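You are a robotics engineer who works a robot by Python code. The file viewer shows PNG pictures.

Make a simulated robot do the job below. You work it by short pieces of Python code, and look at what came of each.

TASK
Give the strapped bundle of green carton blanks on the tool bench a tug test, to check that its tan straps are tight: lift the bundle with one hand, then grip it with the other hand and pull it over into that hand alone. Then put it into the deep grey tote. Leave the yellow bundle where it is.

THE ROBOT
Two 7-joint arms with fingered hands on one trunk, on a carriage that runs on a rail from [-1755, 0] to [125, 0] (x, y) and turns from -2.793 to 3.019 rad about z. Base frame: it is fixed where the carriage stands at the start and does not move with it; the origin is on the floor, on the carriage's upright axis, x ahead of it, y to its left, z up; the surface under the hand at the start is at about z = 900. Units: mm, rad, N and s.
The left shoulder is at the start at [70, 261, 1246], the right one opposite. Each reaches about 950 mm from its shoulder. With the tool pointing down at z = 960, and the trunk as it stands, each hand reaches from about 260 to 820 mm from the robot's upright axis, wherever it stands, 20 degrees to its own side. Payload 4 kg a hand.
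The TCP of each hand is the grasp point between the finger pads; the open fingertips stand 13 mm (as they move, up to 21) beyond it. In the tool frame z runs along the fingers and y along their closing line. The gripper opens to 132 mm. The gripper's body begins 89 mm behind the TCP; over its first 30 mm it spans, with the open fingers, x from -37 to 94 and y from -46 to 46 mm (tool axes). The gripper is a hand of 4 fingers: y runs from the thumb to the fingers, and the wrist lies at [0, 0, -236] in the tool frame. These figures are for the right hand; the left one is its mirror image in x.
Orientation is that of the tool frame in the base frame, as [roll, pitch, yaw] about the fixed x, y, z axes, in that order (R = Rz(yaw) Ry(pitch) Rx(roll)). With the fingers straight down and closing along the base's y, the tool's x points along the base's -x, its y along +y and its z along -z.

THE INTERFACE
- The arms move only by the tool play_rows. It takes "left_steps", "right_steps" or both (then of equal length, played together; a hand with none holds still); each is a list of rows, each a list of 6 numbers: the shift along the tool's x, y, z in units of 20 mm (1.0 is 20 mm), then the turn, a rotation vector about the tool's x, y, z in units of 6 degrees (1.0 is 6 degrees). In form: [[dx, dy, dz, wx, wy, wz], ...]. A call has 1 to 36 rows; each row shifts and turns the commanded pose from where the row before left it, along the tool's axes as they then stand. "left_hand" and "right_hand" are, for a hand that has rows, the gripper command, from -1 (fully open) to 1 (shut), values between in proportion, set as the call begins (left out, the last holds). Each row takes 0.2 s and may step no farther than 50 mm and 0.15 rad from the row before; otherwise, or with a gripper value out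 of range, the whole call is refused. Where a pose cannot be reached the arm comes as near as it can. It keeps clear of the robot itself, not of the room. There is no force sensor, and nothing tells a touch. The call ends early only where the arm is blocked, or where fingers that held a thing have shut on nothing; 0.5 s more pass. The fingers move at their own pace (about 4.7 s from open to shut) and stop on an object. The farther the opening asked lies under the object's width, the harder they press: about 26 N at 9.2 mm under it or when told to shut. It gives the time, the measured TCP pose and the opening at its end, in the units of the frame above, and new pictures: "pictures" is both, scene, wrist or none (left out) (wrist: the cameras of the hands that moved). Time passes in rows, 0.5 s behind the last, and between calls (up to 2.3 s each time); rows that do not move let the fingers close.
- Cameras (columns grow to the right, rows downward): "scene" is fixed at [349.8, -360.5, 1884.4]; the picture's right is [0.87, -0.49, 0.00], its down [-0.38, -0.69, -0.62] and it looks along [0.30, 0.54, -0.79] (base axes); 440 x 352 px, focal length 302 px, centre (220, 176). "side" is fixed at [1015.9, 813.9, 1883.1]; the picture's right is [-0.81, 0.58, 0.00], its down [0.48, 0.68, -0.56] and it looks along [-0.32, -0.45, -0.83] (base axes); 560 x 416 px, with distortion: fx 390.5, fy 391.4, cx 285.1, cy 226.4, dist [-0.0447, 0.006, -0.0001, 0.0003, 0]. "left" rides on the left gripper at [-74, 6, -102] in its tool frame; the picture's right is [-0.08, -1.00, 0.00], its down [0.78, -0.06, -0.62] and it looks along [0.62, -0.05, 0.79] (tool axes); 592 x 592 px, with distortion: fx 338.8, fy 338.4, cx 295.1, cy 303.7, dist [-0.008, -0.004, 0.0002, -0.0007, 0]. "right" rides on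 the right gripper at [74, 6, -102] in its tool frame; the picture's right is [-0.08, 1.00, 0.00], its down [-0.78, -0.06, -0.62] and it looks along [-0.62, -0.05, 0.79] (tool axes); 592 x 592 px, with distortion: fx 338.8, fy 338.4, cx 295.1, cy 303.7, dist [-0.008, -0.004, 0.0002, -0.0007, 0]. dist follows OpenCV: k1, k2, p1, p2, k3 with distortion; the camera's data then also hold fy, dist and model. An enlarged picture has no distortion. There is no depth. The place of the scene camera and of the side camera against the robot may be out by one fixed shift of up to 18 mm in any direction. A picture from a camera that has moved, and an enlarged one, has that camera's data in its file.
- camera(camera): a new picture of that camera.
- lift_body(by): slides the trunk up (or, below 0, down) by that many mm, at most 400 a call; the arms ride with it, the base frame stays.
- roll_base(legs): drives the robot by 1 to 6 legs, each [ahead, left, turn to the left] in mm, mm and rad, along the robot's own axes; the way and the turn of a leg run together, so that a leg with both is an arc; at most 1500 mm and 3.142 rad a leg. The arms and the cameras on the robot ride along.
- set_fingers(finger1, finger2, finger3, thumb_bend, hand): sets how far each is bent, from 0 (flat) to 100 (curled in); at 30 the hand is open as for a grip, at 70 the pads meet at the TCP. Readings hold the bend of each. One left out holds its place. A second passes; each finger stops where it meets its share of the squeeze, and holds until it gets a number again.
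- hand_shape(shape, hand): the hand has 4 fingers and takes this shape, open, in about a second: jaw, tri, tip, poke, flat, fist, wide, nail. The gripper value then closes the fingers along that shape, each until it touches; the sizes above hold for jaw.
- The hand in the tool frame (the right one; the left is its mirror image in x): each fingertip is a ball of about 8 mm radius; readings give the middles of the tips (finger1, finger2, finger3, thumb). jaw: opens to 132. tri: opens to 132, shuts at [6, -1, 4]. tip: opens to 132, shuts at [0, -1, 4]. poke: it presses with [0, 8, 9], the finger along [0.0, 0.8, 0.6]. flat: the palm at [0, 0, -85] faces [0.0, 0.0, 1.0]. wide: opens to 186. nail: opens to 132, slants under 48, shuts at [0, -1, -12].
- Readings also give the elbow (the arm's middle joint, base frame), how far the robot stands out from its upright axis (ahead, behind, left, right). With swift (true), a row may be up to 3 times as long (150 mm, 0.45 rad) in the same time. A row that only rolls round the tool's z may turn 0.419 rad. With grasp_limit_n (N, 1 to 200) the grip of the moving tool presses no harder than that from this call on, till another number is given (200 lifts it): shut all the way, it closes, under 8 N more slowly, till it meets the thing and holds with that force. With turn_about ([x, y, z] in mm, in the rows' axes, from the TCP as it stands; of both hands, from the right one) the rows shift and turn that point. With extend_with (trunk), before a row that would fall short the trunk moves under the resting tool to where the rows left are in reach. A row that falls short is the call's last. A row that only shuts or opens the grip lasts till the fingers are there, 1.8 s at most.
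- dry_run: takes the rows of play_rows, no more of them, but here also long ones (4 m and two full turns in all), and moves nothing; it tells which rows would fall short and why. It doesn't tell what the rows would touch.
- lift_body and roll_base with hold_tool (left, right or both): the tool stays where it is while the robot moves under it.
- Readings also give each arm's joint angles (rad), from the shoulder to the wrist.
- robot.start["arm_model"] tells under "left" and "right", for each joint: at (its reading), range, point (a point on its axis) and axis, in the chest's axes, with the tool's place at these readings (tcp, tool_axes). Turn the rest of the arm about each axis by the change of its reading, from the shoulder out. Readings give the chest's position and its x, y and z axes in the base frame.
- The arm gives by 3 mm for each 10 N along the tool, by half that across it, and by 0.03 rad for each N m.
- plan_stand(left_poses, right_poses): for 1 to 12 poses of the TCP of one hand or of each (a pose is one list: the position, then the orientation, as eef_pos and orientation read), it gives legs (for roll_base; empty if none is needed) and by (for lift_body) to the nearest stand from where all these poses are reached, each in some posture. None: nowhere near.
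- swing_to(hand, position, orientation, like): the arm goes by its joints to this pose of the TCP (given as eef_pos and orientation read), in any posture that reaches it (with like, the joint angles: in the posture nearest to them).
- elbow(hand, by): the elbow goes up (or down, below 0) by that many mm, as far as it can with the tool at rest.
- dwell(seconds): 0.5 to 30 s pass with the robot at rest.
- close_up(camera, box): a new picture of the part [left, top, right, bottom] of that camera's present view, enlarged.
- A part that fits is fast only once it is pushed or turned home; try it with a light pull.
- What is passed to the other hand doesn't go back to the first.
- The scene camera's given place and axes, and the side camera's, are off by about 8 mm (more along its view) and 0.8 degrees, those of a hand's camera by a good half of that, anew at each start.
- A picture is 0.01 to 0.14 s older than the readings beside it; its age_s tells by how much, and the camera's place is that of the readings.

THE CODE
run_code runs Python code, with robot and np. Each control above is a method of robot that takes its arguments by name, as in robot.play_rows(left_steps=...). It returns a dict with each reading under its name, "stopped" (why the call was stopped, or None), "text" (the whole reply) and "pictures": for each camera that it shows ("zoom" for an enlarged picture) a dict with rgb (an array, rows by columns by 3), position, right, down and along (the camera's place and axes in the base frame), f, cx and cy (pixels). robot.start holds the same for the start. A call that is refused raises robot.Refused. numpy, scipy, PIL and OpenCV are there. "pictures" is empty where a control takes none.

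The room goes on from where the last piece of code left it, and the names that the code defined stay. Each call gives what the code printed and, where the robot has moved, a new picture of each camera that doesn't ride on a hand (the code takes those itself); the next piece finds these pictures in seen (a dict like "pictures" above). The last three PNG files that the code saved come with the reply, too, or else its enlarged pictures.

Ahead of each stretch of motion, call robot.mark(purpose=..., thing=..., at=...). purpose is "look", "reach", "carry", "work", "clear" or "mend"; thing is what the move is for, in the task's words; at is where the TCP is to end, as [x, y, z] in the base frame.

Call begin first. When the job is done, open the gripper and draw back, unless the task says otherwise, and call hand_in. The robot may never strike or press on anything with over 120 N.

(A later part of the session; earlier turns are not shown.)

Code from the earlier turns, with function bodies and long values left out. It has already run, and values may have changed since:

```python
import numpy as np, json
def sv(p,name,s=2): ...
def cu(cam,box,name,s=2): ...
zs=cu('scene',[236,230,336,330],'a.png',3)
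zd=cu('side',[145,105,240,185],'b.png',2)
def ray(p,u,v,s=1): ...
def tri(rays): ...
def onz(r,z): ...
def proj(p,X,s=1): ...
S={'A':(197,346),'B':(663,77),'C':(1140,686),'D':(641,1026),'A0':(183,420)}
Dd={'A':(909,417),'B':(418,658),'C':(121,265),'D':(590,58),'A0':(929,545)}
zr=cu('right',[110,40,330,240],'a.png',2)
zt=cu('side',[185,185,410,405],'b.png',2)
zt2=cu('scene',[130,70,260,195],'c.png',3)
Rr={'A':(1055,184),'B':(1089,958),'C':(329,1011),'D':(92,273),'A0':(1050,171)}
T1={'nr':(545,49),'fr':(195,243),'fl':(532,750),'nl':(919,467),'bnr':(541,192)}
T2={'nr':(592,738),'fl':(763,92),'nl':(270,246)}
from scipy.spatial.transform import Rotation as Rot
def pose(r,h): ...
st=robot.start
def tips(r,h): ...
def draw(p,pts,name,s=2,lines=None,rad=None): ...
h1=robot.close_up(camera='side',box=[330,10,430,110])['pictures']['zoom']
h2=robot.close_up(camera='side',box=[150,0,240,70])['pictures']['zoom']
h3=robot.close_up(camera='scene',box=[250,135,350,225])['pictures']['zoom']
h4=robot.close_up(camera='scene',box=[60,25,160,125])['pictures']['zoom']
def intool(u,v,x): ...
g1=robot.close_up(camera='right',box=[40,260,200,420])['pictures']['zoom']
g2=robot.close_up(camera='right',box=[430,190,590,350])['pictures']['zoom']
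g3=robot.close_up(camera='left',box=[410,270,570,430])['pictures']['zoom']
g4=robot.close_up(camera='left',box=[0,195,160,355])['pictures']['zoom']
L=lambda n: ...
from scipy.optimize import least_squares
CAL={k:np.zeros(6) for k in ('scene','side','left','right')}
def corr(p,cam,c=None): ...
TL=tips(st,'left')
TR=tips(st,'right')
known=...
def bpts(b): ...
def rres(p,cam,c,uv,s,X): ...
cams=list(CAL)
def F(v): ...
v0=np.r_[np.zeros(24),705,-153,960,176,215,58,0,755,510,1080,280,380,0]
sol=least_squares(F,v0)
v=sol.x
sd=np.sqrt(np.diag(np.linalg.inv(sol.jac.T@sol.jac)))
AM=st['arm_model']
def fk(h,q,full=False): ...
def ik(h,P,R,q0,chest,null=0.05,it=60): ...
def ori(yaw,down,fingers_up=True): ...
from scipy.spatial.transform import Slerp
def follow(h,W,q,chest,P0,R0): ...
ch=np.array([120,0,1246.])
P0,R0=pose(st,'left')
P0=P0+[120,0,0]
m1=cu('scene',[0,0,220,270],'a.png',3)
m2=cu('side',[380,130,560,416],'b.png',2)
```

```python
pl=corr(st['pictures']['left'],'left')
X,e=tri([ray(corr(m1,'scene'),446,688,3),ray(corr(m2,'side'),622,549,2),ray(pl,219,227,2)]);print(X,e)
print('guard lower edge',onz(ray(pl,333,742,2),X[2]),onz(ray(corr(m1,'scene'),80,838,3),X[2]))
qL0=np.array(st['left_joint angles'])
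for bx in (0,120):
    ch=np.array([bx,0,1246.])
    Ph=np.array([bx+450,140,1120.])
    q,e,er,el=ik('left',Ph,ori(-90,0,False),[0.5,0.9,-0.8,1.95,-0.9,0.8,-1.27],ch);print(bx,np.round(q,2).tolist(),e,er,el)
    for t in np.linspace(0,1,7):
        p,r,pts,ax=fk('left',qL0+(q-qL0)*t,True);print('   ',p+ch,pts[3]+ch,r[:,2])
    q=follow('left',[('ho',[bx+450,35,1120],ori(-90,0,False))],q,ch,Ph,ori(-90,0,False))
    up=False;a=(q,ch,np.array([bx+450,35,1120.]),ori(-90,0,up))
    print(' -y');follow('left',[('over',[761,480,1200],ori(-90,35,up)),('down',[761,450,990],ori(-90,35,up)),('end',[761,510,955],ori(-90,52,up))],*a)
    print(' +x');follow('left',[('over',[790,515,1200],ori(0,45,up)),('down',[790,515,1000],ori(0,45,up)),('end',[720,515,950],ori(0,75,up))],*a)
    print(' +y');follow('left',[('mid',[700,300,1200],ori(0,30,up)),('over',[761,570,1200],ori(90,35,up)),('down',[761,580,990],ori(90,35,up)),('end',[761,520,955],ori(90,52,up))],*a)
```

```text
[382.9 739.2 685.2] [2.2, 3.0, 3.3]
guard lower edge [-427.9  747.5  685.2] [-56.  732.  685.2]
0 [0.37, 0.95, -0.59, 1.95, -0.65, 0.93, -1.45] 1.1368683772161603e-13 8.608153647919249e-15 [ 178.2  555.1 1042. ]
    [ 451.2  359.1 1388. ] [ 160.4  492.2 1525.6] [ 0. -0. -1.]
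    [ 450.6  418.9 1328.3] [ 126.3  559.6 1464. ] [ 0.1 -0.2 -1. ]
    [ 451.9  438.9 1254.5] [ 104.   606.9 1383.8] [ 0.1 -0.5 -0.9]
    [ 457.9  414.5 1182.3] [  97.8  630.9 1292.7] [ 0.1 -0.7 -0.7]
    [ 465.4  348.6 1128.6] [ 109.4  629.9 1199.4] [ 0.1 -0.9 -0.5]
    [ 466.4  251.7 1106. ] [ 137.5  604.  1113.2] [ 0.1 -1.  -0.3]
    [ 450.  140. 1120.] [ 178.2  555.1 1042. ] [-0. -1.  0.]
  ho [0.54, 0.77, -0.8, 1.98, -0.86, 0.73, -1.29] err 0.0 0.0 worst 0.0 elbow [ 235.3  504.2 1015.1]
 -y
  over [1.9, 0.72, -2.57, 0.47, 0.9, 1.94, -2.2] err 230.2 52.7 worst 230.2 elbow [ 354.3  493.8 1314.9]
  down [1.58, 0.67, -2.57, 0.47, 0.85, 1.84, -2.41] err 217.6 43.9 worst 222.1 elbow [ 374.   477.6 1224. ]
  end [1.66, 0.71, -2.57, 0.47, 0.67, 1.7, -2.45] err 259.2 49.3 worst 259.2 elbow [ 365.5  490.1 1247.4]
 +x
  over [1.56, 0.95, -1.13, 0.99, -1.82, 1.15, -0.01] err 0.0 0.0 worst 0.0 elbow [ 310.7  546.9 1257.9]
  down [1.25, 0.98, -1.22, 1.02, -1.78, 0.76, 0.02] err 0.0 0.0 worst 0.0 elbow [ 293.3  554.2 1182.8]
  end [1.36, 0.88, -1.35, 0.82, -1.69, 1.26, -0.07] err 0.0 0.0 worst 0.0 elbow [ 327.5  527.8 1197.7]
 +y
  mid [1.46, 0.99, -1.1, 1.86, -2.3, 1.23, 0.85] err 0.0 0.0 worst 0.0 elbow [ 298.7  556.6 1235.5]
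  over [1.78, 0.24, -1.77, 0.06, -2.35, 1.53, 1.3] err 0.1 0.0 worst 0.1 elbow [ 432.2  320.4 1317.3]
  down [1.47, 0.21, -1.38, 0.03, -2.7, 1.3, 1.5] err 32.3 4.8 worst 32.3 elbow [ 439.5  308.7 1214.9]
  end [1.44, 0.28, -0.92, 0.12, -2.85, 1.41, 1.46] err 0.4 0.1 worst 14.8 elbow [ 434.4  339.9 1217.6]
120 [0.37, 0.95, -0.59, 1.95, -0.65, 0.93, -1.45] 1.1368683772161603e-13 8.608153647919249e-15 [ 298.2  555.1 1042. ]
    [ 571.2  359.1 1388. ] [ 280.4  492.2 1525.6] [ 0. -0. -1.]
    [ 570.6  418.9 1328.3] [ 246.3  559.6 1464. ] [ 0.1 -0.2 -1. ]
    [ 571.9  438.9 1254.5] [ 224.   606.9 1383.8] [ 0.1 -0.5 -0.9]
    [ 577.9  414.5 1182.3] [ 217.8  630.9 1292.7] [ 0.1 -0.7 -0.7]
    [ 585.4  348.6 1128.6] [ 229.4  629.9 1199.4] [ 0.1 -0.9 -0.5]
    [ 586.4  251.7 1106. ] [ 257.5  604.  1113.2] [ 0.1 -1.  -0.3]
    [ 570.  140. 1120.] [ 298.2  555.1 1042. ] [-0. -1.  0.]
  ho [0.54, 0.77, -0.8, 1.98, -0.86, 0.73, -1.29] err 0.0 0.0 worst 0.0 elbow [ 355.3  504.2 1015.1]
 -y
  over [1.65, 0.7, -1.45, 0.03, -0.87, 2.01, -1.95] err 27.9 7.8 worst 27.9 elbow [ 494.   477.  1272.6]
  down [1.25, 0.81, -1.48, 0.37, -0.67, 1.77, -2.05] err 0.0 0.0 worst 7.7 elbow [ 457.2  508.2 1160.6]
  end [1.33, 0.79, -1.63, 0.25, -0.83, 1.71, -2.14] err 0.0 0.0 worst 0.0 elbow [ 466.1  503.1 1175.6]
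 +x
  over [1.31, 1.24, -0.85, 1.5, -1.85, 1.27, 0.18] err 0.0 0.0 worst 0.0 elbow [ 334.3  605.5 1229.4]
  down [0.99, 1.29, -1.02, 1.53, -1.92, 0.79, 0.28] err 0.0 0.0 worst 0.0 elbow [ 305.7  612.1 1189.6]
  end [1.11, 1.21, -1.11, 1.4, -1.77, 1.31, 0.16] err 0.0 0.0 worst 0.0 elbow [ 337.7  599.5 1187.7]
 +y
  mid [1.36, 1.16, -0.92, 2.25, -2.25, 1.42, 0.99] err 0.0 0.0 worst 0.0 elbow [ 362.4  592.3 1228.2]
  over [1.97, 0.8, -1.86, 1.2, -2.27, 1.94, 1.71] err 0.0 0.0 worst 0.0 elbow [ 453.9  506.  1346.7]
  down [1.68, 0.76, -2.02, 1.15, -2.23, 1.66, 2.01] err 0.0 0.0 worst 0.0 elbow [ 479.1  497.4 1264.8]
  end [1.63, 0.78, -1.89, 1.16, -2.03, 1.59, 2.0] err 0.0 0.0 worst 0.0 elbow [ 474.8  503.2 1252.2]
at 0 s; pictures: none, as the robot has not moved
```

```python
from scipy.interpolate import CubicSpline, PchipInterpolator
from scipy.spatial.transform import RotationSpline
def curve(P0,R0,W,vp=36,vr=0.12):
    Ps=[np.array(P0,float)]+[np.array(w[0],float) for w in W]; Rs=[R0]+[w[1] for w in W]
    s=np.r_[0,np.cumsum([max(np.linalg.norm(b-a)/vp,Rot.from_matrix(rb@ra.T).magnitude()/vr,1e-3) for a,b,ra,rb in zip(Ps,Ps[1:],Rs,Rs[1:])])]
    fp=PchipInterpolator(s,np.array(Ps))
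    Q=Rot.from_matrix(Rs).as_quat()
    for i in range(1,len(Q)):
        if Q[i]@Q[i-1]<0: Q[i]*=-1
    fq=PchipInterpolator(s,Q)
    u=np.linspace(0,s[-1],600); P=fp(u); R=Rot.from_quat(fq(u))
    ds=np.maximum(np.maximum(np.linalg.norm(np.diff(P,axis=0),axis=1)/vp,(R[1:]*R[:-1].inv()).magnitude()/vr),1e-9)
    return fp,fq,u,np.r_[0,np.cumsum(ds)]
def path(P0,R0,W,vp=36,vr=0.12,n=None,ramp=3):
    fp,fq,u,L=curve(P0,R0,W,vp,vr)
    if n is None: n=int(np.ceil(L[-1]+ramp))
    k=np.arange(n)+0.5; w=np.minimum(1,np.minimum(k,n-k)/ramp); c=np.cumsum(w)/w.sum()*L[-1]
    uu=np.interp(c,L,u); uu[-1]=u[-1]
    return [(fp(t),Rot.from_quat(fq(t)).as_matrix()) for t in uu]
def rows(P0,R0,pp):
    out=[]
    for P,R in pp:
        out.append([float(x) for x in np.r_[R0.T@(P-P0)/20,np.degrees(Rot.from_matrix(R0.T@R).as_rotvec())/6]]); P0,R0=P,R
    return out
bx=70; ch=np.array([bx,0,1246.])
Rh=ori(0,108); tipo=np.array([0,74.,5])
hook=lambda x,z,y=-159.3: np.array([x,y,z])-Rh@tipo
P0,R0=pose(st,'right');P0=P0+[bx,0,0]
W=[('above',hook(806,1030),Rh),('hook',hook(806,947),Rh),('drag',hook(726,947),Rh),('t1',[630,-159,1005],ori(0,85)),('t2',[550,-159,1000],ori(0,45)),('pre',[510,-159,950],ori(0,5)),('grip',[586,-159,946],ori(0,0)),('lift',[580,-159,1000],ori(0,0)),('ho',[540,-35,1120],ori(90,0))]
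follow('right',W,st['right_joint angles'],ch,P0,R0)
pp=[(np.array(w[1],float),w[2]) for w in W]
print(robot.dry_run(right_steps=rows(P0,R0,pp))['text'])
q,e,er,el=ik('left',[540,35,1120],ori(-90,0,False),[0.5,0.9,-0.8,1.95,-0.9,0.8,-1.27],ch)
up=False;a=(q,ch,np.array([540,35,1120.]),ori(-90,0,up))
follow('left',[('mid',[740,300,1220],ori(0,30,up)),('over',[761,570,1200],ori(90,35,up)),('down',[761,580,990],ori(90,35,up)),('end',[761,520,955],ori(90,52,up))],*a)
```

```text
above [1.75, 0.23, -1.78, 1.0, 2.03, -1.75, 0.76] err 0.0 0.0 worst 0.0 elbow [ 505.2 -315.6 1305. ]
  hook [1.61, 0.23, -1.77, 1.01, 1.92, -1.66, 0.76] err 0.0 0.0 worst 0.0 elbow [ 509.7 -316.8 1254.3]
  drag [1.64, 0.45, -1.76, 1.51, 1.91, -1.58, 1.03] err 0.0 0.0 worst 0.0 elbow [ 488.6 -395.1 1264.2]
  t1 [1.72, 0.65, -1.78, 2.04, 1.53, -1.4, 1.39] err 0.0 0.0 worst 0.0 elbow [ 452.9 -462.  1285.6]
  t2 [1.4, 0.76, -1.96, 2.51, 0.32, -1.71, 1.91] err 42.4 6.0 worst 42.4 elbow [ 422.6 -498.  1184.1]
  pre [0.63, 0.74, -1.88, 2.21, -1.04, -1.71, 1.78] err 0.0 0.0 worst 34.7 elbow [ 306.6 -489.  1000.8]
  grip [0.62, 0.73, -1.69, 2.03, -1.03, -1.5, 1.85] err 0.0 0.0 worst 0.0 elbow [ 310.7 -485.2 1000.1]
  lift [0.58, 0.74, -1.57, 2.18, -1.0, -1.49, 1.68] err 0.0 0.0 worst 0.0 elbow [ 301.5 -489.4  997.7]
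  ho [2.14, 0.48, -2.57, 1.92, -1.89, -1.09, 3.0] err 88.7 36.7 worst 88.7 elbow [ 438.1 -419.1 1407.2]
right hand would fall short: row 5, 6, 7, 8, 9 (row 5: joint 3, 4 at its end (1 is at the shoulder); short by 24.0 mm and 0.209 rad; another posture of the arm reaches the last pose; with extend_with the robot looks for a place from which the rows are in reach)
right fingertips at the last pose, as now bent (base frame): [[448.0, -30.0, 1193.0], [471.0, -30.0, 1193.0], [494.0, -30.0, 1193.0], [471.0, -30.0, 1044.0]]
  mid [1.47, 1.02, -1.05, 1.95, -2.26, 1.31, 0.86] err 0.0 0.0 worst 0.0 elbow [ 357.7  564.9 1240.7]
  over [1.92, 0.65, -1.88, 0.92, -2.26, 1.83, 1.62] err 0.0 0.0 worst 0.0 elbow [ 438.8  462.1 1346.3]
  down [1.63, 0.62, -1.99, 0.86, -2.21, 1.58, 1.89] err 0.0 0.0 worst 0.0 elbow [ 460.   454.3 1251.8]
  end [1.59, 0.64, -1.87, 0.88, -2.02, 1.53, 1.86] err 0.0 0.0 worst 0.0 elbow [ 455.9  460.9 1242.2]
at 0 s; pictures: scene, side
```

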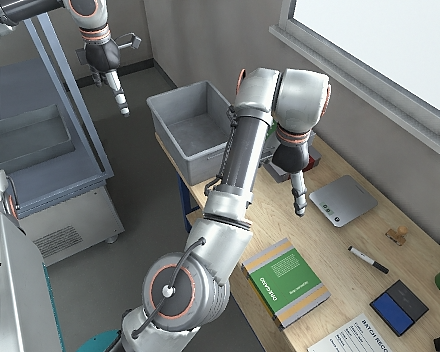

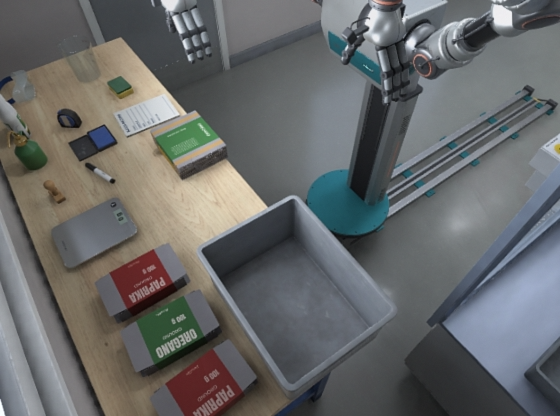

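```python
def tost(P,R,bx,hd,dz):
    Rz=Rot.from_euler('z',hd,degrees=True).as_matrix()
    return Rz.T@(np.array(P,float)-[bx,0,dz]),Rz.T@R
Rh=ori(0,102)
WR=[('above',hook(806,1030),Rh),('hook',hook(806,948),Rh),('drag',hook(726,948),Rh),('t1',[625,-159,1000],ori(0,80)),('t2',[548,-159,985],ori(0,45)),('pre',[515,-159,950],ori(0,10)),('grip',[586,-159,946],ori(0,0)),('lift',[580,-159,1000],ori(0,0)),('mid',[570,-120,1080],ori(45,0)),('ho',[570,-50,1140],ori(90,0))]
WL=[('ho',[570,20,1140],ori(-90,0,False)),('pull',[570,120,1140],ori(-90,0,False)),('over',[755,460,1210],ori(-90,45,False)),('down',[755,445,1005],ori(-90,45,False)),('end',[755,515,950],ori(-90,55,False)),('out',[755,540,1130],ori(-90,60,False))]
ch=np.array([0,0,1246.])
for bx,hd,dz in ((122,-12,130),(122,-12,180),(122,-17,130)):
    print('=====',bx,hd,dz)
    P0,R0=pose(st,'right')
    W=[(n,)+tost(P,R,bx,hd,dz) for n,P,R in WR]
    follow('right',W,st['right_joint angles'],ch,P0,R0)
    print(robot.dry_run(right_steps=rows(P0,R0,[w[1:] for w in W]))['text'])
    Pp,Rp=tost([570,130,1140],ori(-90,0,False),bx,hd,dz)
    q,e,er,el=ik('left',Pp,Rp,[0.5,0.9,-0.8,1.95,-0.9,0.8,-1.27],ch);print(np.round(q,2).tolist(),e,el)
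    W=[(n,)+tost(P,R,bx,hd,dz) for n,P,R in WL]
    follow('left',W,q,ch,Pp,Rp)
    pre=[(lambda a:(a[0]+ch,Rot.from_matrix(a[1]).as_matrix()))(fk('left',qL0+(q-qL0)*t)) for t in np.linspace(0,1,7)[1:]]
    print(robot.dry_run(left_steps=rows(*pose(st,'left'),pre+[w[1:] for w in W]))['text'])
```

```text
===== 122 -12 130
  above [1.55, 0.07, -1.79, 1.14, 1.8, -1.49, 0.84] err 0.0 0.0 worst 0.0 elbow [ 443.5 -254.9 1229.7]
  hook [1.38, 0.02, -1.78, 1.02, 1.67, -1.44, 0.78] err 0.0 0.0 worst 0.0 elbow [ 435.4 -237.8 1170.1]
  drag [1.38, 0.23, -1.77, 1.51, 1.58, -1.41, 1.07] err 0.0 0.0 worst 0.0 elbow [ 431.8 -316.5 1169.6]
  t1 [1.38, 0.43, -1.83, 2.01, 1.09, -1.33, 1.47] err 0.0 0.0 worst 0.0 elbow [ 414.1 -388.  1173.2]
  t2 [0.96, 0.56, -1.98, 2.29, -0.09, -1.56, 1.76] err 0.0 0.0 worst 0.0 elbow [ 333.6 -435.1 1045.9]
  pre [0.44, 0.59, -1.82, 1.85, -1.13, -1.4, 1.92] err 0.0 0.0 worst 0.0 elbow [ 202.8 -443.1  947.6]
  grip [0.46, 0.51, -1.69, 1.59, -1.27, -1.29, 2.08] err 0.0 0.0 worst 0.0 elbow [ 217.7 -414.7  938.7]
  lift [0.42, 0.56, -1.6, 1.78, -1.25, -1.26, 1.91] err 0.0 0.0 worst 0.0 elbow [ 205.3 -430.9  941.6]
  mid [0.8, 0.87, -1.62, 1.93, -1.75, -0.44, 2.63] err 0.0 0.0 worst 0.0 elbow [ 257.6 -526.2 1060.6]
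  ho [1.84, 0.17, -2.57, 1.63, -1.91, -1.21, 3.0] err 77.2 32.3 worst 77.2 elbow [ 433.4 -308.4 1320.2]
right hand would fall short: row 10 (row 10: joint 3, 7 at its end (1 is at the shoulder); short by 57.0 mm and 0.471 rad; another posture of the arm reaches the last pose; with extend_with the robot looks for a place from which the rows are in reach)
right fingertips at the last pose, as now bent (base frame): [[426.0, 45.0, 1084.0], [448.0, 50.0, 1084.0], [471.0, 54.0, 1084.0], [448.0, 49.0, 935.0]]
[-0.24, 1.01, -0.27, 1.96, -0.54, 0.9, -1.85] 4.687428401686771e-13 [  51.1  572.7 1040.3]
  ho [0.05, 0.86, -0.56, 1.99, -0.76, 0.69, -1.67] err 0.0 0.0 worst 0.0 elbow [109.1 531.4 990.7]
  pull [-0.21, 0.98, -0.27, 1.96, -0.59, 0.9, -1.81] err 0.0 0.0 worst 0.0 elbow [  53.9  566.1 1030.4]
  over [0.91, 1.25, -0.64, 0.88, -1.13, 1.83, -1.7] err 0.0 0.0 worst 0.0 elbow [ 192.6  608.4 1181.8]
  down [0.66, 1.11, -0.81, 0.72, -1.0, 1.54, -2.02] err 0.0 0.0 worst 0.0 elbow [ 200.6  585.1 1112.8]
  end [0.8, 1.02, -0.95, 0.36, -1.13, 1.55, -2.23] err 0.0 0.0 worst 0.0 elbow [ 237.2  565.5 1107.6]
  out [1.07, 1.28, -1.01, 0.72, -1.23, 1.71, -1.94] err 0.0 0.0 worst 0.0 elbow [ 193.8  610.4 1197.2]
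every row is in reach
left fingertips at the last pose, as now bent (base frame): [[515.0, 724.0, 957.0], [493.0, 719.0, 957.0], [470.0, 714.0, 957.0], [520.0, 592.0, 1034.0]]
===== 122 -12 180
  above [1.46, 0.04, -1.8, 1.08, 1.74, -1.45, 0.81] err 0.0 0.0 worst 0.0 elbow [ 440.2 -245.6 1195.9]
  hook [1.29, -0.04, -1.77, 0.88, 1.61, -1.41, 0.71] err 0.0 0.0 worst 0.0 elbow [ 424.5 -216.7 1135.6]
  drag [1.28, 0.2, -1.77, 1.42, 1.5, -1.39, 1.03] err 0.0 0.0 worst 0.0 elbow [ 423.3 -306.3 1132.1]
  t1 [1.26, 0.42, -1.82, 1.94, 0.98, -1.31, 1.44] err 0.0 0.0 worst 0.0 elbow [ 403.5 -383.8 1129.6]
  t2 [0.81, 0.57, -1.92, 2.16, -0.19, -1.46, 1.71] err 0.0 0.0 worst 0.0 elbow [ 301.6 -436.1 1010.3]
  pre [0.36, 0.56, -1.75, 1.68, -1.2, -1.32, 2.02] err 0.0 0.0 worst 0.0 elbow [ 182.1 -431.5  932.6]
  grip [0.4, 0.45, -1.65, 1.4, -1.36, -1.25, 2.21] err 0.0 0.0 worst 0.0 elbow [ 202.8 -395.9  923.5]
  lift [0.36, 0.52, -1.57, 1.61, -1.34, -1.22, 2.04] err 0.0 0.0 worst 0.0 elbow [ 190.9 -417.8  928.7]
  mid [0.82, 0.81, -1.73, 1.8, -1.85, -0.55, 2.74] err 0.0 0.0 worst 0.0 elbow [ 269.5 -510.8 1052. ]
  ho [1.72, 0.16, -2.57, 1.53, -1.94, -1.21, 3.0] err 75.3 31.0 worst 75.3 elbow [ 440.5 -303.6 1274. ]
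right hand would fall short: row 10 (row 10: joint 3, 7 at its end (1 is at the shoulder); short by 58.0 mm and 0.489 rad; another posture of the arm reaches the last pose; with extend_with the robot looks for a place from which the rows are in reach)
right fingertips at the last pose, as now bent (base frame): [[426.0, 45.0, 1034.0], [448.0, 50.0, 1034.0], [471.0, 54.0, 1034.0], [448.0, 49.0, 885.0]]
[-0.22, 0.94, -0.33, 1.84, -0.57, 0.96, -1.94] 2.7847474288855413e-13 [  49.2  556.3 1017.6]
  ho [-0.0, 0.78, -0.56, 1.87, -0.77, 0.76, -1.78] err 0.0 0.0 worst 0.0 elbow [ 96.  511.2 969.4]
  pull [-0.21, 0.9, -0.32, 1.84, -0.62, 0.96, -1.89] err 0.0 0.0 worst 0.0 elbow [  50.1  547.7 1006.8]
  over [0.79, 1.23, -0.63, 0.87, -1.1, 1.75, -1.77] err 0.0 0.0 worst 0.0 elbow [ 187.9  606.6 1165.4]
  down [0.66, 1.01, -0.81, 0.55, -1.04, 1.54, -2.12] err 0.0 0.0 worst 0.0 elbow [ 219.   565.3 1087.8]
  end [0.9, 0.8, -1.13, 0.03, -1.05, 1.6, -2.49] err 51.8 8.0 worst 51.8 elbow [ 296.7  508.8 1081.7]
  out [1.02, 1.26, -1.12, 0.68, -1.14, 1.61, -2.0] err 0.0 0.0 worst 0.0 elbow [ 196.7  607.2 1183.8]
left hand would fall short: row 11 (row 11: joint 4 at its end (1 is at the shoulder); short by 12.0 mm and 0.017 rad; another posture of the arm reaches the last pose; with extend_with the robot looks for a place from which the rows are in reach)
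left fingertips at the last pose, as now bent (base frame): [[515.0, 723.0, 907.0], [492.0, 719.0, 907.0], [470.0, 714.0, 907.0], [520.0, 592.0, 984.0]]
===== 122 -17 130
  above [1.52, -0.1, -1.77, 0.95, 1.79, -1.53, 0.74] err 0.0 0.0 worst 0.0 elbow [ 436.7 -192.4 1220.7]
  hook [1.35, -0.17, -1.75, 0.78, 1.65, -1.48, 0.66] err 0.0 0.0 worst 0.0 elbow [ 422.1 -167.9 1161.6]
  drag [1.37, 0.1, -1.76, 1.39, 1.59, -1.44, 1.0] err 0.0 0.0 worst 0.0 elbow [ 434.9 -267.  1164.6]
  t1 [1.39, 0.32, -1.82, 1.93, 1.12, -1.32, 1.41] err 0.0 0.0 worst 0.0 elbow [ 426.1 -347.7 1171.5]
  t2 [0.99, 0.48, -1.98, 2.24, -0.05, -1.52, 1.72] err 0.0 0.0 worst 0.0 elbow [ 350.2 -408.5 1047.1]
  pre [0.48, 0.54, -1.84, 1.82, -1.11, -1.34, 1.91] err 0.0 0.0 worst 0.0 elbow [ 218.5 -426.5  945.3]
  grip [0.5, 0.45, -1.72, 1.55, -1.27, -1.23, 2.08] err 0.0 0.0 worst 0.0 elbow [ 232.6 -393.6  936.4]
  lift [0.46, 0.49, -1.63, 1.74, -1.24, -1.2, 1.91] err 0.0 0.0 worst 0.0 elbow [ 221.1 -410.4  938.3]
  mid [0.88, 0.78, -1.68, 1.88, -1.79, -0.41, 2.71] err 0.0 0.0 worst 0.0 elbow [ 290.4 -499.6 1060.5]
  ho [1.84, 0.05, -2.57, 1.55, -1.89, -1.25, 3.0] err 77.1 34.9 worst 77.1 elbow [ 436.7 -262.1 1319.4]
right hand would fall short: row 10 (row 10: joint 3, 7 at its end (1 is at the shoulder); short by 61.0 mm and 0.524 rad; another posture of the arm reaches the last pose; with extend_with the robot looks for a place from which the rows are in reach)
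right fingertips at the last pose, as now bent (base frame): [[420.0, 82.0, 1084.0], [442.0, 88.0, 1084.0], [464.0, 95.0, 1084.0], [443.0, 88.0, 935.0]]
[-0.49, 0.99, -0.03, 2.0, -0.53, 0.91, -1.89] 2.6963201038669064e-13 [   1.5  572.8 1051.3]
  ho [-0.14, 0.89, -0.4, 2.05, -0.72, 0.67, -1.73] err 0.0 0.0 worst 0.0 elbow [  64.7  544.1 1001.8]
  pull [-0.45, 0.96, -0.05, 2.0, -0.58, 0.9, -1.85] err 0.0 0.0 worst 0.0 elbow [   4.2  565.9 1039.8]
  over [-0.55, 1.71, 0.17, 1.02, -0.5, 1.55, -1.92] err 0.0 0.0 worst 0.0 elbow [ 126.9  629.  1279.8]
  down [-1.15, 2.02, -0.11, 1.08, 0.38, 1.24, -2.58] err 58.2 6.1 worst 58.2 elbow [ 227.   598.4 1281.8]
  end [-1.15, 2.08, -0.25, 0.95, 0.55, 1.23, -2.71] err 144.8 14.9 worst 144.8 elbow [ 241.   590.7 1288.9]
  out [-0.7, 2.01, -0.44, 0.99, 0.0, 1.33, -2.35] err 0.0 0.0 worst 86.2 elbow [ 185.8  603.8 1340.3]
left hand would fall short: row 10, 11, 12 (row 10: joint 1 at its end (1 is at the shoulder); short by 20.0 mm and 0.0 rad; another posture of the arm reaches the last pose; with extend_with the robot looks for a place from which the rows are in reach)
left fingertips at the last pose, as now bent (base frame): [[450.0, 766.0, 957.0], [428.0, 759.0, 957.0], [406.0, 752.0, 957.0], [466.0, 635.0, 1033.0]]
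at 0 s; pictures: scene, side
```

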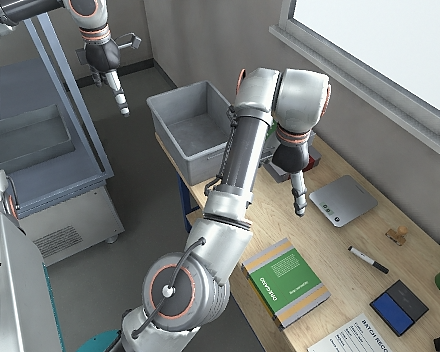

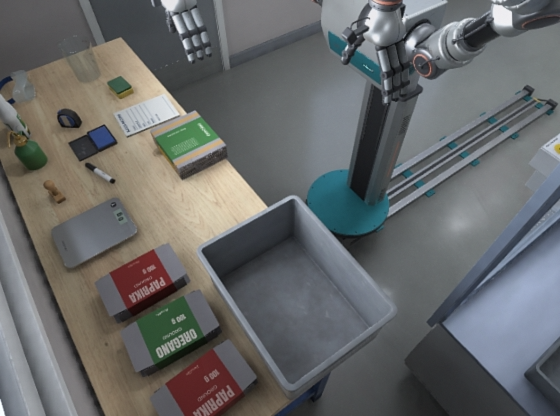

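```python
TC=np.array([761,515.1]);TW,TLn,TZ=276,374,1083
def totepts():
    pts=[]
    for off in (0,13):
        a,b=TW/2+off,TLn/2+off
        ring=[(x,s*b) for x in np.linspace(-a,a,30) for s in(-1,1)]+[(s*a,y) for y in np.linspace(-b,b,40) for s in(-1,1)]
        for z in ([TZ] if off else np.linspace(905,TZ,12)): pts+=[(TC[0]+x,TC[1]+y,z) for x,y in ring]
    return np.array(pts)
TP=totepts()
def segd(a,b,X):
    t=np.clip((X-a)@(b-a)/max((b-a)@(b-a),1e-9),0,1); return np.linalg.norm(X-a-np.outer(t,b-a),axis=1).min()
def clear(h,q,Cp,Cr,X=None):
    X=TP if X is None else X
    p,r,pts,ax=fk(h,q,True); p=Cr@p+Cp;r=Cr@r;pts=pts@Cr.T+Cp;ax=ax@Cr.T
    f=pts[4]+ax[4]*((pts[5]-pts[4])@ax[4]); o=(f-pts[5])/65; sx=-1 if h=='left' else 1
    T=lambda *v:p+r@np.array(v,float)
    caps=dict(wrist=(pts[5]-o*15,f+o*5,50),fore=(pts[4],f,42),elbow=(pts[3],pts[4],65),neck=(T(0,0,-140),T(0,0,-250),38),body=(T(0,0,-100),T(0,0,-125),52),cam=(T(sx*60,6,-108),T(sx*82,6,-108),20))
    return {k:int(segd(a,b,X)-rr) for k,(a,b,rr) in caps.items()},o
WR=[('above',hook(806,1030),Rh),('hook',hook(806,948),Rh),('drag',hook(726,948),Rh),('t1',[625,-159,1000],ori(0,80)),('t2',[548,-159,985],ori(0,45)),('pre',[515,-159,950],ori(0,10)),('grip',[586,-162,946],ori(0,0)),('lift',[586,-162,1000],ori(0,0)),('ho',[650,-162,1150],ori(0,0)),('back',[590,-190,1150],ori(0,0))]
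WL=[('ho',[694,-114,1150],ori(-90,0,False)),('pull',[700,40,1160],ori(-90,5,False)),('mid',[740,300,1210],ori(-90,25,False)),('over',[757,490,1205],ori(-90,40,False)),('down',[757,458,1024],ori(-90,45,False)),('end',[757,542,947],ori(-90,65,False)),('out',[757,555,1130],ori(-90,68,False))]
for bx,hd,dz in ((122,-12,100),(122,-10,100)):
    print('=====',bx,hd,dz)
    P0,R0=pose(st,'right')
    W=[(n,)+tost(P,R,bx,hd,dz) for n,P,R in WR]
    follow('right',W,st['right_joint angles'],ch,P0,R0)
    print(robot.dry_run(right_steps=rows(P0,R0,[w[1:] for w in W]))['text'])
    Pp,Rp=tost([694,0,1150],ori(-90,0,False),bx,hd,dz)
    q,e,er,el=ik('left',Pp,Rp,[0.5,0.9,-0.8,1.95,-0.9,0.8,-1.27],ch);print(np.round(q,2).tolist(),e,el)
    Cr=Rot.from_euler('z',hd,degrees=True).as_matrix();Cp=np.array([bx,0,1246+dz])
    for t in np.linspace(0,1,7): print('    ',Cr@fk('left',qL0+(q-qL0)*t)[0]+Cp,clear('left',qL0+(q-qL0)*t,Cp,Cr))
    W=[(n,)+tost(P,R,bx,hd,dz) for n,P,R in WL]
    pre=[(lambda a:(a[0]+ch,Rot.from_matrix(a[1]).as_matrix()))(fk('left',qL0+(q-qL0)*t)) for t in np.linspace(0,1,7)[1:]]
    for w in W:
        q=follow('left',[w],q,ch,Pp,Rp);Pp,Rp=w[1:];print('       ',clear('left',q,Cp,Cr))
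    print(robot.dry_run(left_steps=rows(*pose(st,'left'),pre+[w[1:] for w in W]))['text'])
```

```text
===== 122 -12 100
  above [1.6, 0.07, -1.79, 1.17, 1.84, -1.52, 0.85] err 0.0 0.0 worst 0.0 elbow [ 443.9 -258.3 1249.5]
  hook [1.44, 0.04, -1.78, 1.08, 1.71, -1.47, 0.81] err 0.0 0.0 worst 0.0 elbow [ 439.5 -246.2 1190.7]
  drag [1.44, 0.24, -1.77, 1.55, 1.64, -1.43, 1.09] err 0.0 0.0 worst 0.0 elbow [ 435.1 -321.  1192.1]
  t1 [1.46, 0.43, -1.83, 2.05, 1.16, -1.33, 1.49] err 0.0 0.0 worst 0.0 elbow [ 418.1 -389.7 1199.8]
  t2 [1.06, 0.55, -2.01, 2.37, -0.02, -1.62, 1.79] err 0.0 0.0 worst 0.0 elbow [ 352.6 -432.6 1071.1]
  pre [0.5, 0.6, -1.86, 1.95, -1.08, -1.46, 1.86] err 0.0 0.0 worst 0.0 elbow [ 217.1 -447.2  957. ]
  grip [0.5, 0.54, -1.72, 1.7, -1.22, -1.32, 2.01] err 0.0 0.0 worst 0.0 elbow [ 228.1 -425.7  949.8]
  lift [0.47, 0.57, -1.62, 1.87, -1.19, -1.28, 1.85] err 0.0 0.0 worst 0.0 elbow [ 218.7 -437.4  951.7]
  ho [0.57, 0.5, -1.36, 2.13, -0.86, -1.25, 1.42] err 0.0 0.0 worst 0.0 elbow [ 259.2 -414.   962. ]
  back [0.44, 0.62, -1.36, 2.29, -0.95, -1.26, 1.4] err 0.0 0.0 worst 0.0 elbow [ 213.1 -453.9  959.4]
every row is in reach
right fingertips at the last pose, as now bent (base frame): [[498.0, -65.0, 1123.0], [503.0, -87.0, 1123.0], [507.0, -110.0, 1123.0], [502.0, -87.0, 974.0]]
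[0.45, 0.74, -0.66, 1.66, -0.75, 0.83, -1.54] 2.6812987050722663e-13 [216.1 499.2 997.6]
     [ 638.   257.5 1488. ] ({'wrist': 591, 'fore': 562, 'elbow': 523, 'neck': 509, 'body': 456, 'cam': 497}, array([ 0.5,  0.9, -0. ]))
     [ 665.5  335.1 1431.8] ({'wrist': 509, 'fore': 488, 'elbow': 464, 'neck': 445, 'body': 393, 'cam': 437}, array([ 0.3,  0.9, -0.2]))
     [ 687.9  370.9 1349.8] ({'wrist': 382, 'fore': 376, 'elbow': 363, 'neck': 348, 'body': 302, 'cam': 356}, array([ 0.2,  0.8, -0.5]))
     [ 708.3  351.7 1259.8] ({'wrist': 238, 'fore': 239, 'elbow': 248, 'neck': 238, 'body': 200, 'cam': 254}, array([ 0.2,  0.7, -0.7]))
     [ 723.3  275.2 1184.3] ({'wrist': 112, 'fore': 109, 'elbow': 137, 'neck': 140, 'body': 97, 'cam': 136}, array([ 0.1,  0.5, -0.9]))
     [ 723.1  151.  1143.9] ({'wrist': 31, 'fore': 11, 'elbow': 53, 'neck': 57, 'body': 45, 'cam': 74}, array([ 0.1,  0.2, -1. ]))
     [ 694.    0. 1150.] ({'wrist': 28, 'fore': -41, 'elbow': 13, 'neck': 55, 'body': 149, 'cam': 195}, array([ 0., -0., -1.]))
  ho [0.59, 0.54, -0.82, 1.58, -0.89, 0.68, -1.45] err 0.0 0.0 worst 0.0 elbow [271.9 433.5 982.8]
        ({'wrist': 142, 'fore': 8, 'elbow': -11, 'neck': 153, 'body': 259, 'cam': 306}, array([ 0.1, -0. , -1. ]))
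  pull [0.47, 0.86, -0.65, 1.68, -0.76, 0.87, -1.47] err 0.0 0.0 worst 0.0 elbow [ 209.8  530.4 1027.7]
        ({'wrist': -5, 'fore': -11, 'elbow': 15, 'neck': 64, 'body': 122, 'cam': 165}, array([ 0.1,  0.1, -1. ]))
  mid [0.64, 1.26, -0.6, 1.34, -0.69, 1.43, -1.5] err 0.0 0.0 worst 0.0 elbow [ 168.   610.9 1157.8]
        ({'wrist': 154, 'fore': 125, 'elbow': 123, 'neck': 172, 'body': 128, 'cam': 162}, array([ 0.1,  0.4, -0.9]))
  over [1.12, 1.23, -0.86, 0.66, -1.04, 1.93, -1.81] err 0.0 0.0 worst 0.0 elbow [ 209.6  604.9 1200.6]
        ({'wrist': 172, 'fore': 175, 'elbow': 160, 'neck': 198, 'body': 177, 'cam': 176}, array([-0.2,  0.6, -0.7]))
  down [0.79, 1.2, -0.99, 0.76, -0.9, 1.56, -1.98] err 0.0 0.0 worst 0.0 elbow [ 195.9  598.7 1146.6]
        ({'wrist': 20, 'fore': 33, 'elbow': 91, 'neck': 92, 'body': 82, 'cam': 41}, array([-0.4,  0.6, -0.6]))
  end [0.87, 1.16, -1.12, 0.58, -1.15, 1.44, -2.09] err 0.0 0.0 worst 0.0 elbow [ 213.3  590.9 1143.7]
        ({'wrist': 3, 'fore': 13, 'elbow': 84, 'neck': 49, 'body': 55, 'cam': 40}, array([-0.5,  0.8, -0.4]))
  out [1.26, 1.31, -1.15, 0.78, -1.35, 1.72, -1.88] err 0.0 0.0 worst 0.0 elbow [ 191.   613.9 1221. ]
        ({'wrist': 191, 'fore': 197, 'elbow': 186, 'neck': 162, 'body': 125, 'cam': 136}, array([-0.3,  0.9, -0.4]))
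every row is in reach
left fingertips at the last pose, as now bent (base frame): [[513.0, 744.0, 996.0], [490.0, 739.0, 996.0], [468.0, 734.0, 996.0], [519.0, 603.0, 1054.0]]
===== 122 -10 100
  above [1.61, 0.14, -1.8, 1.23, 1.85, -1.51, 0.88] err 0.0 0.0 worst 0.0 elbow [ 443.3 -281.5 1252.8]
  hook [1.45, 0.11, -1.79, 1.15, 1.71, -1.45, 0.85] err 0.0 0.0 worst 0.0 elbow [ 440.2 -270.4 1194. ]
  drag [1.45, 0.3, -1.78, 1.59, 1.64, -1.42, 1.11] err 0.0 0.0 worst 0.0 elbow [ 431.8 -340.2 1194.5]
  t1 [1.46, 0.48, -1.83, 2.08, 1.15, -1.34, 1.51] err 0.0 0.0 worst 0.0 elbow [ 411.8 -405.7 1200.3]
  t2 [1.04, 0.58, -2.01, 2.39, -0.03, -1.64, 1.81] err 0.0 0.0 worst 0.0 elbow [ 345.  -443.2 1069.9]
  pre [0.48, 0.62, -1.85, 1.96, -1.09, -1.48, 1.87] err 0.0 0.0 worst 0.0 elbow [ 209.6 -453.9  957.6]
  grip [0.49, 0.56, -1.7, 1.72, -1.22, -1.34, 2.01] err 0.0 0.0 worst 0.0 elbow [ 220.9 -433.9  950.7]
  lift [0.45, 0.6, -1.6, 1.89, -1.19, -1.31, 1.85] err 0.0 0.0 worst 0.0 elbow [ 211.1 -445.6  953. ]
  ho [0.55, 0.53, -1.35, 2.15, -0.87, -1.27, 1.42] err 0.0 0.0 worst 0.0 elbow [ 251.  -424.2  962.4]
  back [0.42, 0.65, -1.34, 2.31, -0.97, -1.28, 1.41] err 0.0 0.0 worst 0.0 elbow [ 203.8 -462.8  961. ]
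every row is in reach
right fingertips at the last pose, as now bent (base frame): [[495.0, -82.0, 1123.0], [499.0, -105.0, 1123.0], [503.0, -127.0, 1123.0], [498.0, -105.0, 974.0]]
[0.49, 0.7, -0.69, 1.63, -0.77, 0.85, -1.52] 3.243687902600336e-13 [231.1 486.1 994.6]
     [ 628.7  275.3 1488. ] ({'wrist': 591, 'fore': 565, 'elbow': 530, 'neck': 508, 'body': 454, 'cam': 495}, array([ 0.4,  0.9, -0. ]))
     [ 653.6  358.1 1432.3] ({'wrist': 508, 'fore': 491, 'elbow': 469, 'neck': 445, 'body': 393, 'cam': 440}, array([ 0.3,  0.9, -0.3]))
     [ 675.5  396.6 1348.2] ({'wrist': 377, 'fore': 375, 'elbow': 367, 'neck': 344, 'body': 298, 'cam': 350}, array([ 0.2,  0.8, -0.5]))
     [ 698.1  376.1 1255.2] ({'wrist': 227, 'fore': 233, 'elbow': 251, 'neck': 229, 'body': 191, 'cam': 248}, array([ 0.1,  0.7, -0.7]))
     [ 717.6  293.8 1178.3] ({'wrist': 98, 'fore': 100, 'elbow': 141, 'neck': 133, 'body': 96, 'cam': 137}, array([ 0.1,  0.5, -0.9]))
     [ 721.8  160.8 1139.5] ({'wrist': 35, 'fore': 4, 'elbow': 58, 'neck': 49, 'body': 37, 'cam': 63}, array([ 0.1,  0.2, -1. ]))
     [ 694.   -0. 1150.] ({'wrist': 28, 'fore': -39, 'elbow': 16, 'neck': 55, 'body': 149, 'cam': 195}, array([ 0., -0., -1.]))
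  ho [0.62, 0.5, -0.84, 1.55, -0.9, 0.7, -1.45] err 0.0 0.0 worst 0.0 elbow [282.9 418.2 981.9]
        ({'wrist': 142, 'fore': 12, 'elbow': -7, 'neck': 153, 'body': 259, 'cam': 306}, array([ 0.1, -0. , -1. ]))
  pull [0.52, 0.81, -0.68, 1.64, -0.78, 0.89, -1.46] err 0.0 0.0 worst 0.0 elbow [ 226.5  517.7 1023.7]
        ({'wrist': -5, 'fore': -12, 'elbow': 16, 'neck': 64, 'body': 122, 'cam': 165}, array([ 0.1,  0.1, -1. ]))
  mid [0.74, 1.2, -0.67, 1.31, -0.73, 1.45, -1.48] err 0.0 0.0 worst 0.0 elbow [ 190.8  601.7 1150.2]
        ({'wrist': 155, 'fore': 122, 'elbow': 118, 'neck': 172, 'body': 128, 'cam': 162}, array([ 0.1,  0.4, -0.9]))
  over [1.2, 1.18, -0.94, 0.63, -1.04, 1.93, -1.82] err 0.0 0.0 worst 0.0 elbow [ 231.2  595.6 1202.6]
        ({'wrist': 172, 'fore': 176, 'elbow': 162, 'neck': 198, 'body': 177, 'cam': 176}, array([-0.2,  0.6, -0.7]))
  down [0.88, 1.15, -1.06, 0.73, -0.91, 1.57, -1.98] err 0.0 0.0 worst 0.0 elbow [ 217.4  589.3 1144.6]
        ({'wrist': 20, 'fore': 33, 'elbow': 89, 'neck': 92, 'body': 82, 'cam': 41}, array([-0.4,  0.6, -0.6]))
  end [0.95, 1.1, -1.2, 0.54, -1.15, 1.45, -2.1] err 0.0 0.0 worst 0.0 elbow [ 235.1  580.1 1142.6]
        ({'wrist': 3, 'fore': 13, 'elbow': 83, 'neck': 49, 'body': 55, 'cam': 40}, array([-0.5,  0.8, -0.4]))
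  out [1.34, 1.25, -1.25, 0.75, -1.33, 1.72, -1.88] err 0.0 0.0 worst 0.0 elbow [ 212.5  605.9 1223.1]
        ({'wrist': 191, 'fore': 198, 'elbow': 187, 'neck': 162, 'body': 125, 'cam': 136}, array([-0.3,  0.9, -0.4]))
every row is in reach
left fingertips at the last pose, as now bent (base frame): [[538.0, 725.0, 996.0], [516.0, 721.0, 996.0], [493.0, 717.0, 996.0], [540.0, 585.0, 1054.0]]
at 0 s; pictures: scene, side
```

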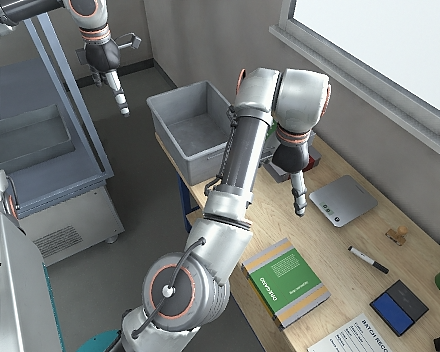

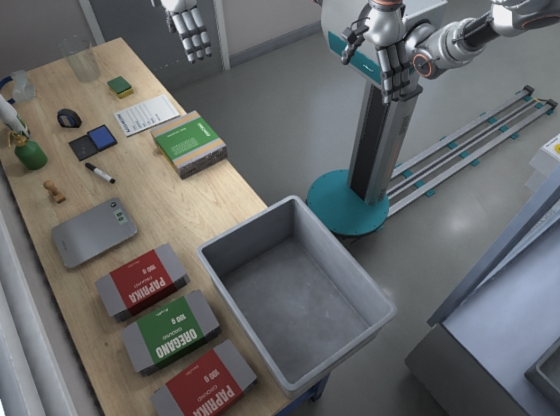

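```python
Rx=lambda a:Rot.from_euler('x',a,degrees=True).as_matrix()
WR2=WR[:8]+[('ho',[625,-162,1090],Rx(35)@ori(0,0)),('back',[545,-185,1080],Rx(35)@ori(0,0))]
WL=[('ho',[669,-125,1116],ori(-90,35,False)),('pull',[675,0,1200],ori(-90,35,False)),('mid',[735,300,1275],ori(-90,42,False)),('over',[757,480,1235],ori(-90,50,False)),('down',[757,445,1035],ori(-90,50,False)),('m',[757,510,975],ori(-90,66,False)),('end',[757,545,935],ori(-90,76,False)),('out',[757,545,1130],ori(-90,76,False))]
for bx,hd,dz in ((122,-12,100),):
    P0,R0=pose(st,'right')
    W=[(n,)+tost(P,R,bx,hd,dz) for n,P,R in WR2]
    follow('right',W,st['right_joint angles'],ch,P0,R0)
    print(robot.dry_run(right_steps=rows(P0,R0,[w[1:] for w in W]))['text'])
    Pp,Rp=tost([669,-43,1173],ori(-90,35,False),bx,hd,dz)
    q,e,er,el=ik('left',Pp,Rp,[0.8,0.9,-0.8,1.95,-0.9,0.8,-1.27],ch);print(np.round(q,2).tolist(),e,el)
    Cr=Rot.from_euler('z',hd,degrees=True).as_matrix();Cp=np.array([bx,0,1246+dz])
    for t in np.linspace(0,1,7): print('    ',Cr@fk('left',qL0+(q-qL0)*t)[0]+Cp,clear('left',qL0+(q-qL0)*t,Cp,Cr))
    W=[(n,)+tost(P,R,bx,hd,dz) for n,P,R in WL]
    pre=[(lambda a:(a[0]+ch,Rot.from_matrix(a[1]).as_matrix()))(fk('left',qL0+(q-qL0)*t)) for t in np.linspace(0,1,7)[1:]]
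    for w in W:
        q=follow('left',[w],q,ch,Pp,Rp);Pp,Rp=w[1:];print('       ',clear('left',q,Cp,Cr))
    print(robot.dry_run(left_steps=rows(*pose(st,'left'),pre+[w[1:] for w in W]))['text'])
```

```text
above [1.6, 0.07, -1.79, 1.17, 1.84, -1.52, 0.85] err 0.0 0.0 worst 0.0 elbow [ 443.9 -258.3 1249.5]
  hook [1.44, 0.04, -1.78, 1.08, 1.71, -1.47, 0.81] err 0.0 0.0 worst 0.0 elbow [ 439.5 -246.2 1190.7]
  drag [1.44, 0.24, -1.77, 1.55, 1.64, -1.43, 1.09] err 0.0 0.0 worst 0.0 elbow [ 435.1 -321.  1192.1]
  t1 [1.46, 0.43, -1.83, 2.05, 1.16, -1.33, 1.49] err 0.0 0.0 worst 0.0 elbow [ 418.1 -389.7 1199.8]
  t2 [1.06, 0.55, -2.01, 2.37, -0.02, -1.62, 1.79] err 0.0 0.0 worst 0.0 elbow [ 352.6 -432.6 1071.1]
  pre [0.5, 0.6, -1.86, 1.95, -1.08, -1.46, 1.86] err 0.0 0.0 worst 0.0 elbow [ 217.1 -447.2  957. ]
  grip [0.5, 0.54, -1.72, 1.7, -1.22, -1.32, 2.01] err 0.0 0.0 worst 0.0 elbow [ 228.1 -425.7  949.8]
  lift [0.47, 0.57, -1.62, 1.87, -1.19, -1.28, 1.85] err 0.0 0.0 worst 0.0 elbow [ 218.7 -437.4  951.7]
  ho [0.36, 0.51, -1.29, 2.04, -1.05, -1.12, 2.11] err 0.0 0.0 worst 0.0 elbow [ 199.4 -416.6  931.5]
  back [0.16, 0.64, -1.27, 2.18, -1.22, -1.12, 2.15] err 0.0 0.0 worst 0.0 elbow [ 130.6 -458.8  934.4]
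every row is in reach
right fingertips at the last pose, as now bent (base frame): [[462.0, -115.0, 1053.0], [466.0, -133.0, 1040.0], [470.0, -151.0, 1027.0], [448.0, -49.0, 918.0]]
[1.13, 0.87, -1.18, 1.81, -1.3, 0.86, -0.66] 2.330753469956438e-13 [ 313.6  526.3 1145.8]
     [ 638.   257.5 1488. ] ({'wrist': 591, 'fore': 562, 'elbow': 523, 'neck': 509, 'body': 456, 'cam': 497}, array([ 0.5,  0.9, -0. ]))
     [ 657.7  366.8 1437.9] ({'wrist': 527, 'fore': 506, 'elbow': 483, 'neck': 453, 'body': 401, 'cam': 451}, array([ 0.3,  0.9, -0.1]))
     [ 676.7  414.5 1349.3] ({'wrist': 412, 'fore': 405, 'elbow': 393, 'neck': 357, 'body': 307, 'cam': 358}, array([ 0.2,  0.9, -0.3]))
     [ 704.3  380.3 1254.2] ({'wrist': 288, 'fore': 285, 'elbow': 283, 'neck': 253, 'body': 208, 'cam': 260}, array([ 0.3,  0.8, -0.5]))
     [ 728.6  270.6 1187.9] ({'wrist': 202, 'fore': 187, 'elbow': 179, 'neck': 171, 'body': 125, 'cam': 160}, array([ 0.4,  0.7, -0.6]))
     [ 723.6  115.3 1165.4] ({'wrist': 141, 'fore': 133, 'elbow': 111, 'neck': 156, 'body': 138, 'cam': 151}, array([ 0.6,  0.6, -0.6]))
     [ 669.  -43. 1173.] ({'wrist': 186, 'fore': 125, 'elbow': 101, 'neck': 241, 'body': 250, 'cam': 284}, array([ 0.8,  0.4, -0.5]))
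  ho [1.11, 0.66, -1.26, 1.68, -1.44, 0.76, -0.6] err 0.0 0.0 worst 0.0 elbow [ 354.2  466.  1115.6]
        ({'wrist': 211, 'fore': 86, 'elbow': 63, 'neck': 256, 'body': 301, 'cam': 339}, array([ 0.8,  0.3, -0.5]))
  pull [1.14, 0.96, -1.12, 1.82, -1.2, 0.93, -0.73] err 0.0 0.0 worst 0.0 elbow [ 290.3  550.4 1159.3]
        ({'wrist': 184, 'fore': 143, 'elbow': 119, 'neck': 238, 'body': 232, 'cam': 263}, array([ 0.7,  0.4, -0.5]))
  mid [1.23, 1.32, -1.01, 1.38, -0.89, 1.54, -1.26] err 0.0 0.0 worst 0.0 elbow [ 187.1  615.3 1222.1]
        ({'wrist': 279, 'fore': 224, 'elbow': 201, 'neck': 257, 'body': 211, 'cam': 245}, array([ 0.3,  0.6, -0.7]))
  over [1.38, 1.3, -1.14, 0.82, -1.08, 1.87, -1.7] err 0.0 0.0 worst 0.0 elbow [ 198.1  612.1 1234.5]
        ({'wrist': 239, 'fore': 226, 'elbow': 205, 'neck': 252, 'body': 213, 'cam': 218}, array([-0.1,  0.8, -0.6]))
  down [0.98, 1.28, -1.28, 0.93, -0.84, 1.44, -1.91] err 0.0 0.0 worst 0.0 elbow [ 186.9  609.7 1178.5]
        ({'wrist': 56, 'fore': 68, 'elbow': 119, 'neck': 108, 'body': 85, 'cam': 47}, array([-0.3,  0.7, -0.6]))
  m [1.0, 1.26, -1.34, 0.83, -1.07, 1.36, -1.94] err 0.0 0.0 worst 0.0 elbow [ 195.7  605.8 1174.4]
        ({'wrist': 39, 'fore': 50, 'elbow': 113, 'neck': 93, 'body': 82, 'cam': 40}, array([-0.4,  0.8, -0.4]))
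  end [1.0, 1.23, -1.37, 0.78, -1.21, 1.27, -1.93] err 0.0 0.0 worst 0.0 elbow [ 203.2  601.4 1167.3]
        ({'wrist': 25, 'fore': 36, 'elbow': 102, 'neck': 78, 'body': 74, 'cam': 40}, array([-0.4,  0.9, -0.2]))
  out [1.38, 1.35, -1.3, 0.94, -1.41, 1.66, -1.76] err 0.0 0.0 worst 0.0 elbow [ 181.3  617.7 1232.9]
        ({'wrist': 211, 'fore': 213, 'elbow': 200, 'neck': 182, 'body': 143, 'cam': 141}, array([-0.2,  0.9, -0.2]))
every row is in reach
left fingertips at the last pose, as now bent (base frame): [[514.0, 738.0, 1006.0], [492.0, 733.0, 1006.0], [469.0, 728.0, 1006.0], [522.0, 591.0, 1044.0]]
at 0 s; pictures: scene, side
```

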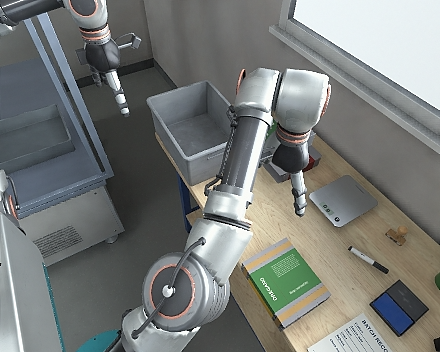

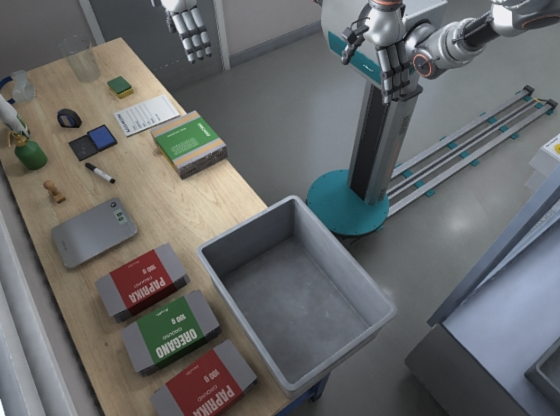

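```python
robot.mark(purpose='reach',thing='strapped bundle of green carton blanks',at=[float(x) for x in hook(806,948)])
r=robot.roll_base(legs=[[120,0,-0.21]]); print(r['text'])
if abs(r['robot x, y, heading'][0]-120)<15 and abs(r['robot x, y, heading'][2]+0.21)<0.05:
    r=robot.lift_body(by=100); print(r['text'])
p1=robot.camera(camera='right')['pictures']['right']; sv(p1,'a.png',2)
```

```text
time: 1.8
left_eef_pos: [634.3, 259.6, 1387.9]
left_orientation: [-3.139, 0.002, 2.937]
left_grip_width: 132.0
left_shape: jaw
left_bend: [30.0, 30.0, 30.0, 30.0]
left_fingertips: [[-22.9, 73.2, 5.0], [0.5, 74.3, 5.3], [23.2, 74.2, 4.9], [-0.6, -75.5, 4.5]]
left_joint angles: [-0.222, 2.433, 0.52, 1.428, -0.745, 1.801, -1.278]
left_elbow: [378.7, 446.1, 1528.7]
right_eef_pos: [762.1, -197.5, 1340.7]
right_orientation: [-3.141, -0.001, 2.937]
right_grip_width: 131.8
right_shape: jaw
right_bend: [30.0, 30.0, 30.0, 30.0]
right_fingertips: [[23.0, 74.6, 5.0], [-0.2, 73.8, 4.9], [-22.6, 73.9, 5.2], [-0.2, -75.0, 4.2]]
right_joint angles: [2.084, -0.093, -1.485, 0.576, 1.841, -2.011, -0.817]
right_elbow: [462.2, -270.1, 1427.5]
trunk travel left (down, up): [-724.0, 216.0]
robot x, y, heading: [117.0, -2.3, -0.204]
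stands out: [720.0, 2065.0, 573.0, 543.0]
chest position: [118.8, 0.1, 1246.0]
chest axes: [[0.9791, -0.2034, 0.0002], [0.2034, 0.9791, -0.0001], [-0.0002, 0.0002, 1.0]]
time: 3.6
left_eef_pos: [635.0, 258.4, 1487.2]
left_orientation: [-3.141, 0.0, 2.937]
left_grip_width: 132.0
left_shape: jaw
left_bend: [30.0, 30.0, 30.0, 30.0]
left_fingertips: [[-22.9, 73.2, 5.0], [0.5, 74.3, 5.3], [23.2, 74.2, 4.9], [-0.6, -75.5, 4.5]]
left_joint angles: [-0.22, 2.433, 0.52, 1.426, -0.744, 1.803, -1.278]
left_elbow: [377.9, 448.7, 1623.3]
right_eef_pos: [761.9, -198.8, 1441.4]
right_orientation: [-3.141, -0.001, 2.937]
right_grip_width: 131.8
right_shape: jaw
right_bend: [30.0, 30.0, 30.0, 30.0]
right_fingertips: [[23.0, 74.6, 5.0], [-0.2, 73.8, 4.9], [-22.6, 73.9, 5.2], [-0.2, -75.0, 4.2]]
right_joint angles: [2.086, -0.091, -1.484, 0.578, 1.841, -2.012, -0.817]
right_elbow: [460.9, -271.6, 1526.5]
trunk travel left (down, up): [-824.0, 116.0]
robot x, y, heading: [117.1, -2.3, -0.204]
stands out: [720.0, 2065.0, 571.0, 543.0]
chest position: [119.8, -1.8, 1346.3]
chest axes: [[0.9791, -0.2036, -0.0005], [0.2036, 0.9791, 0.0005], [0.0004, -0.0006, 1.0]]
at 4 s; pictures: scene, side, a.png
```

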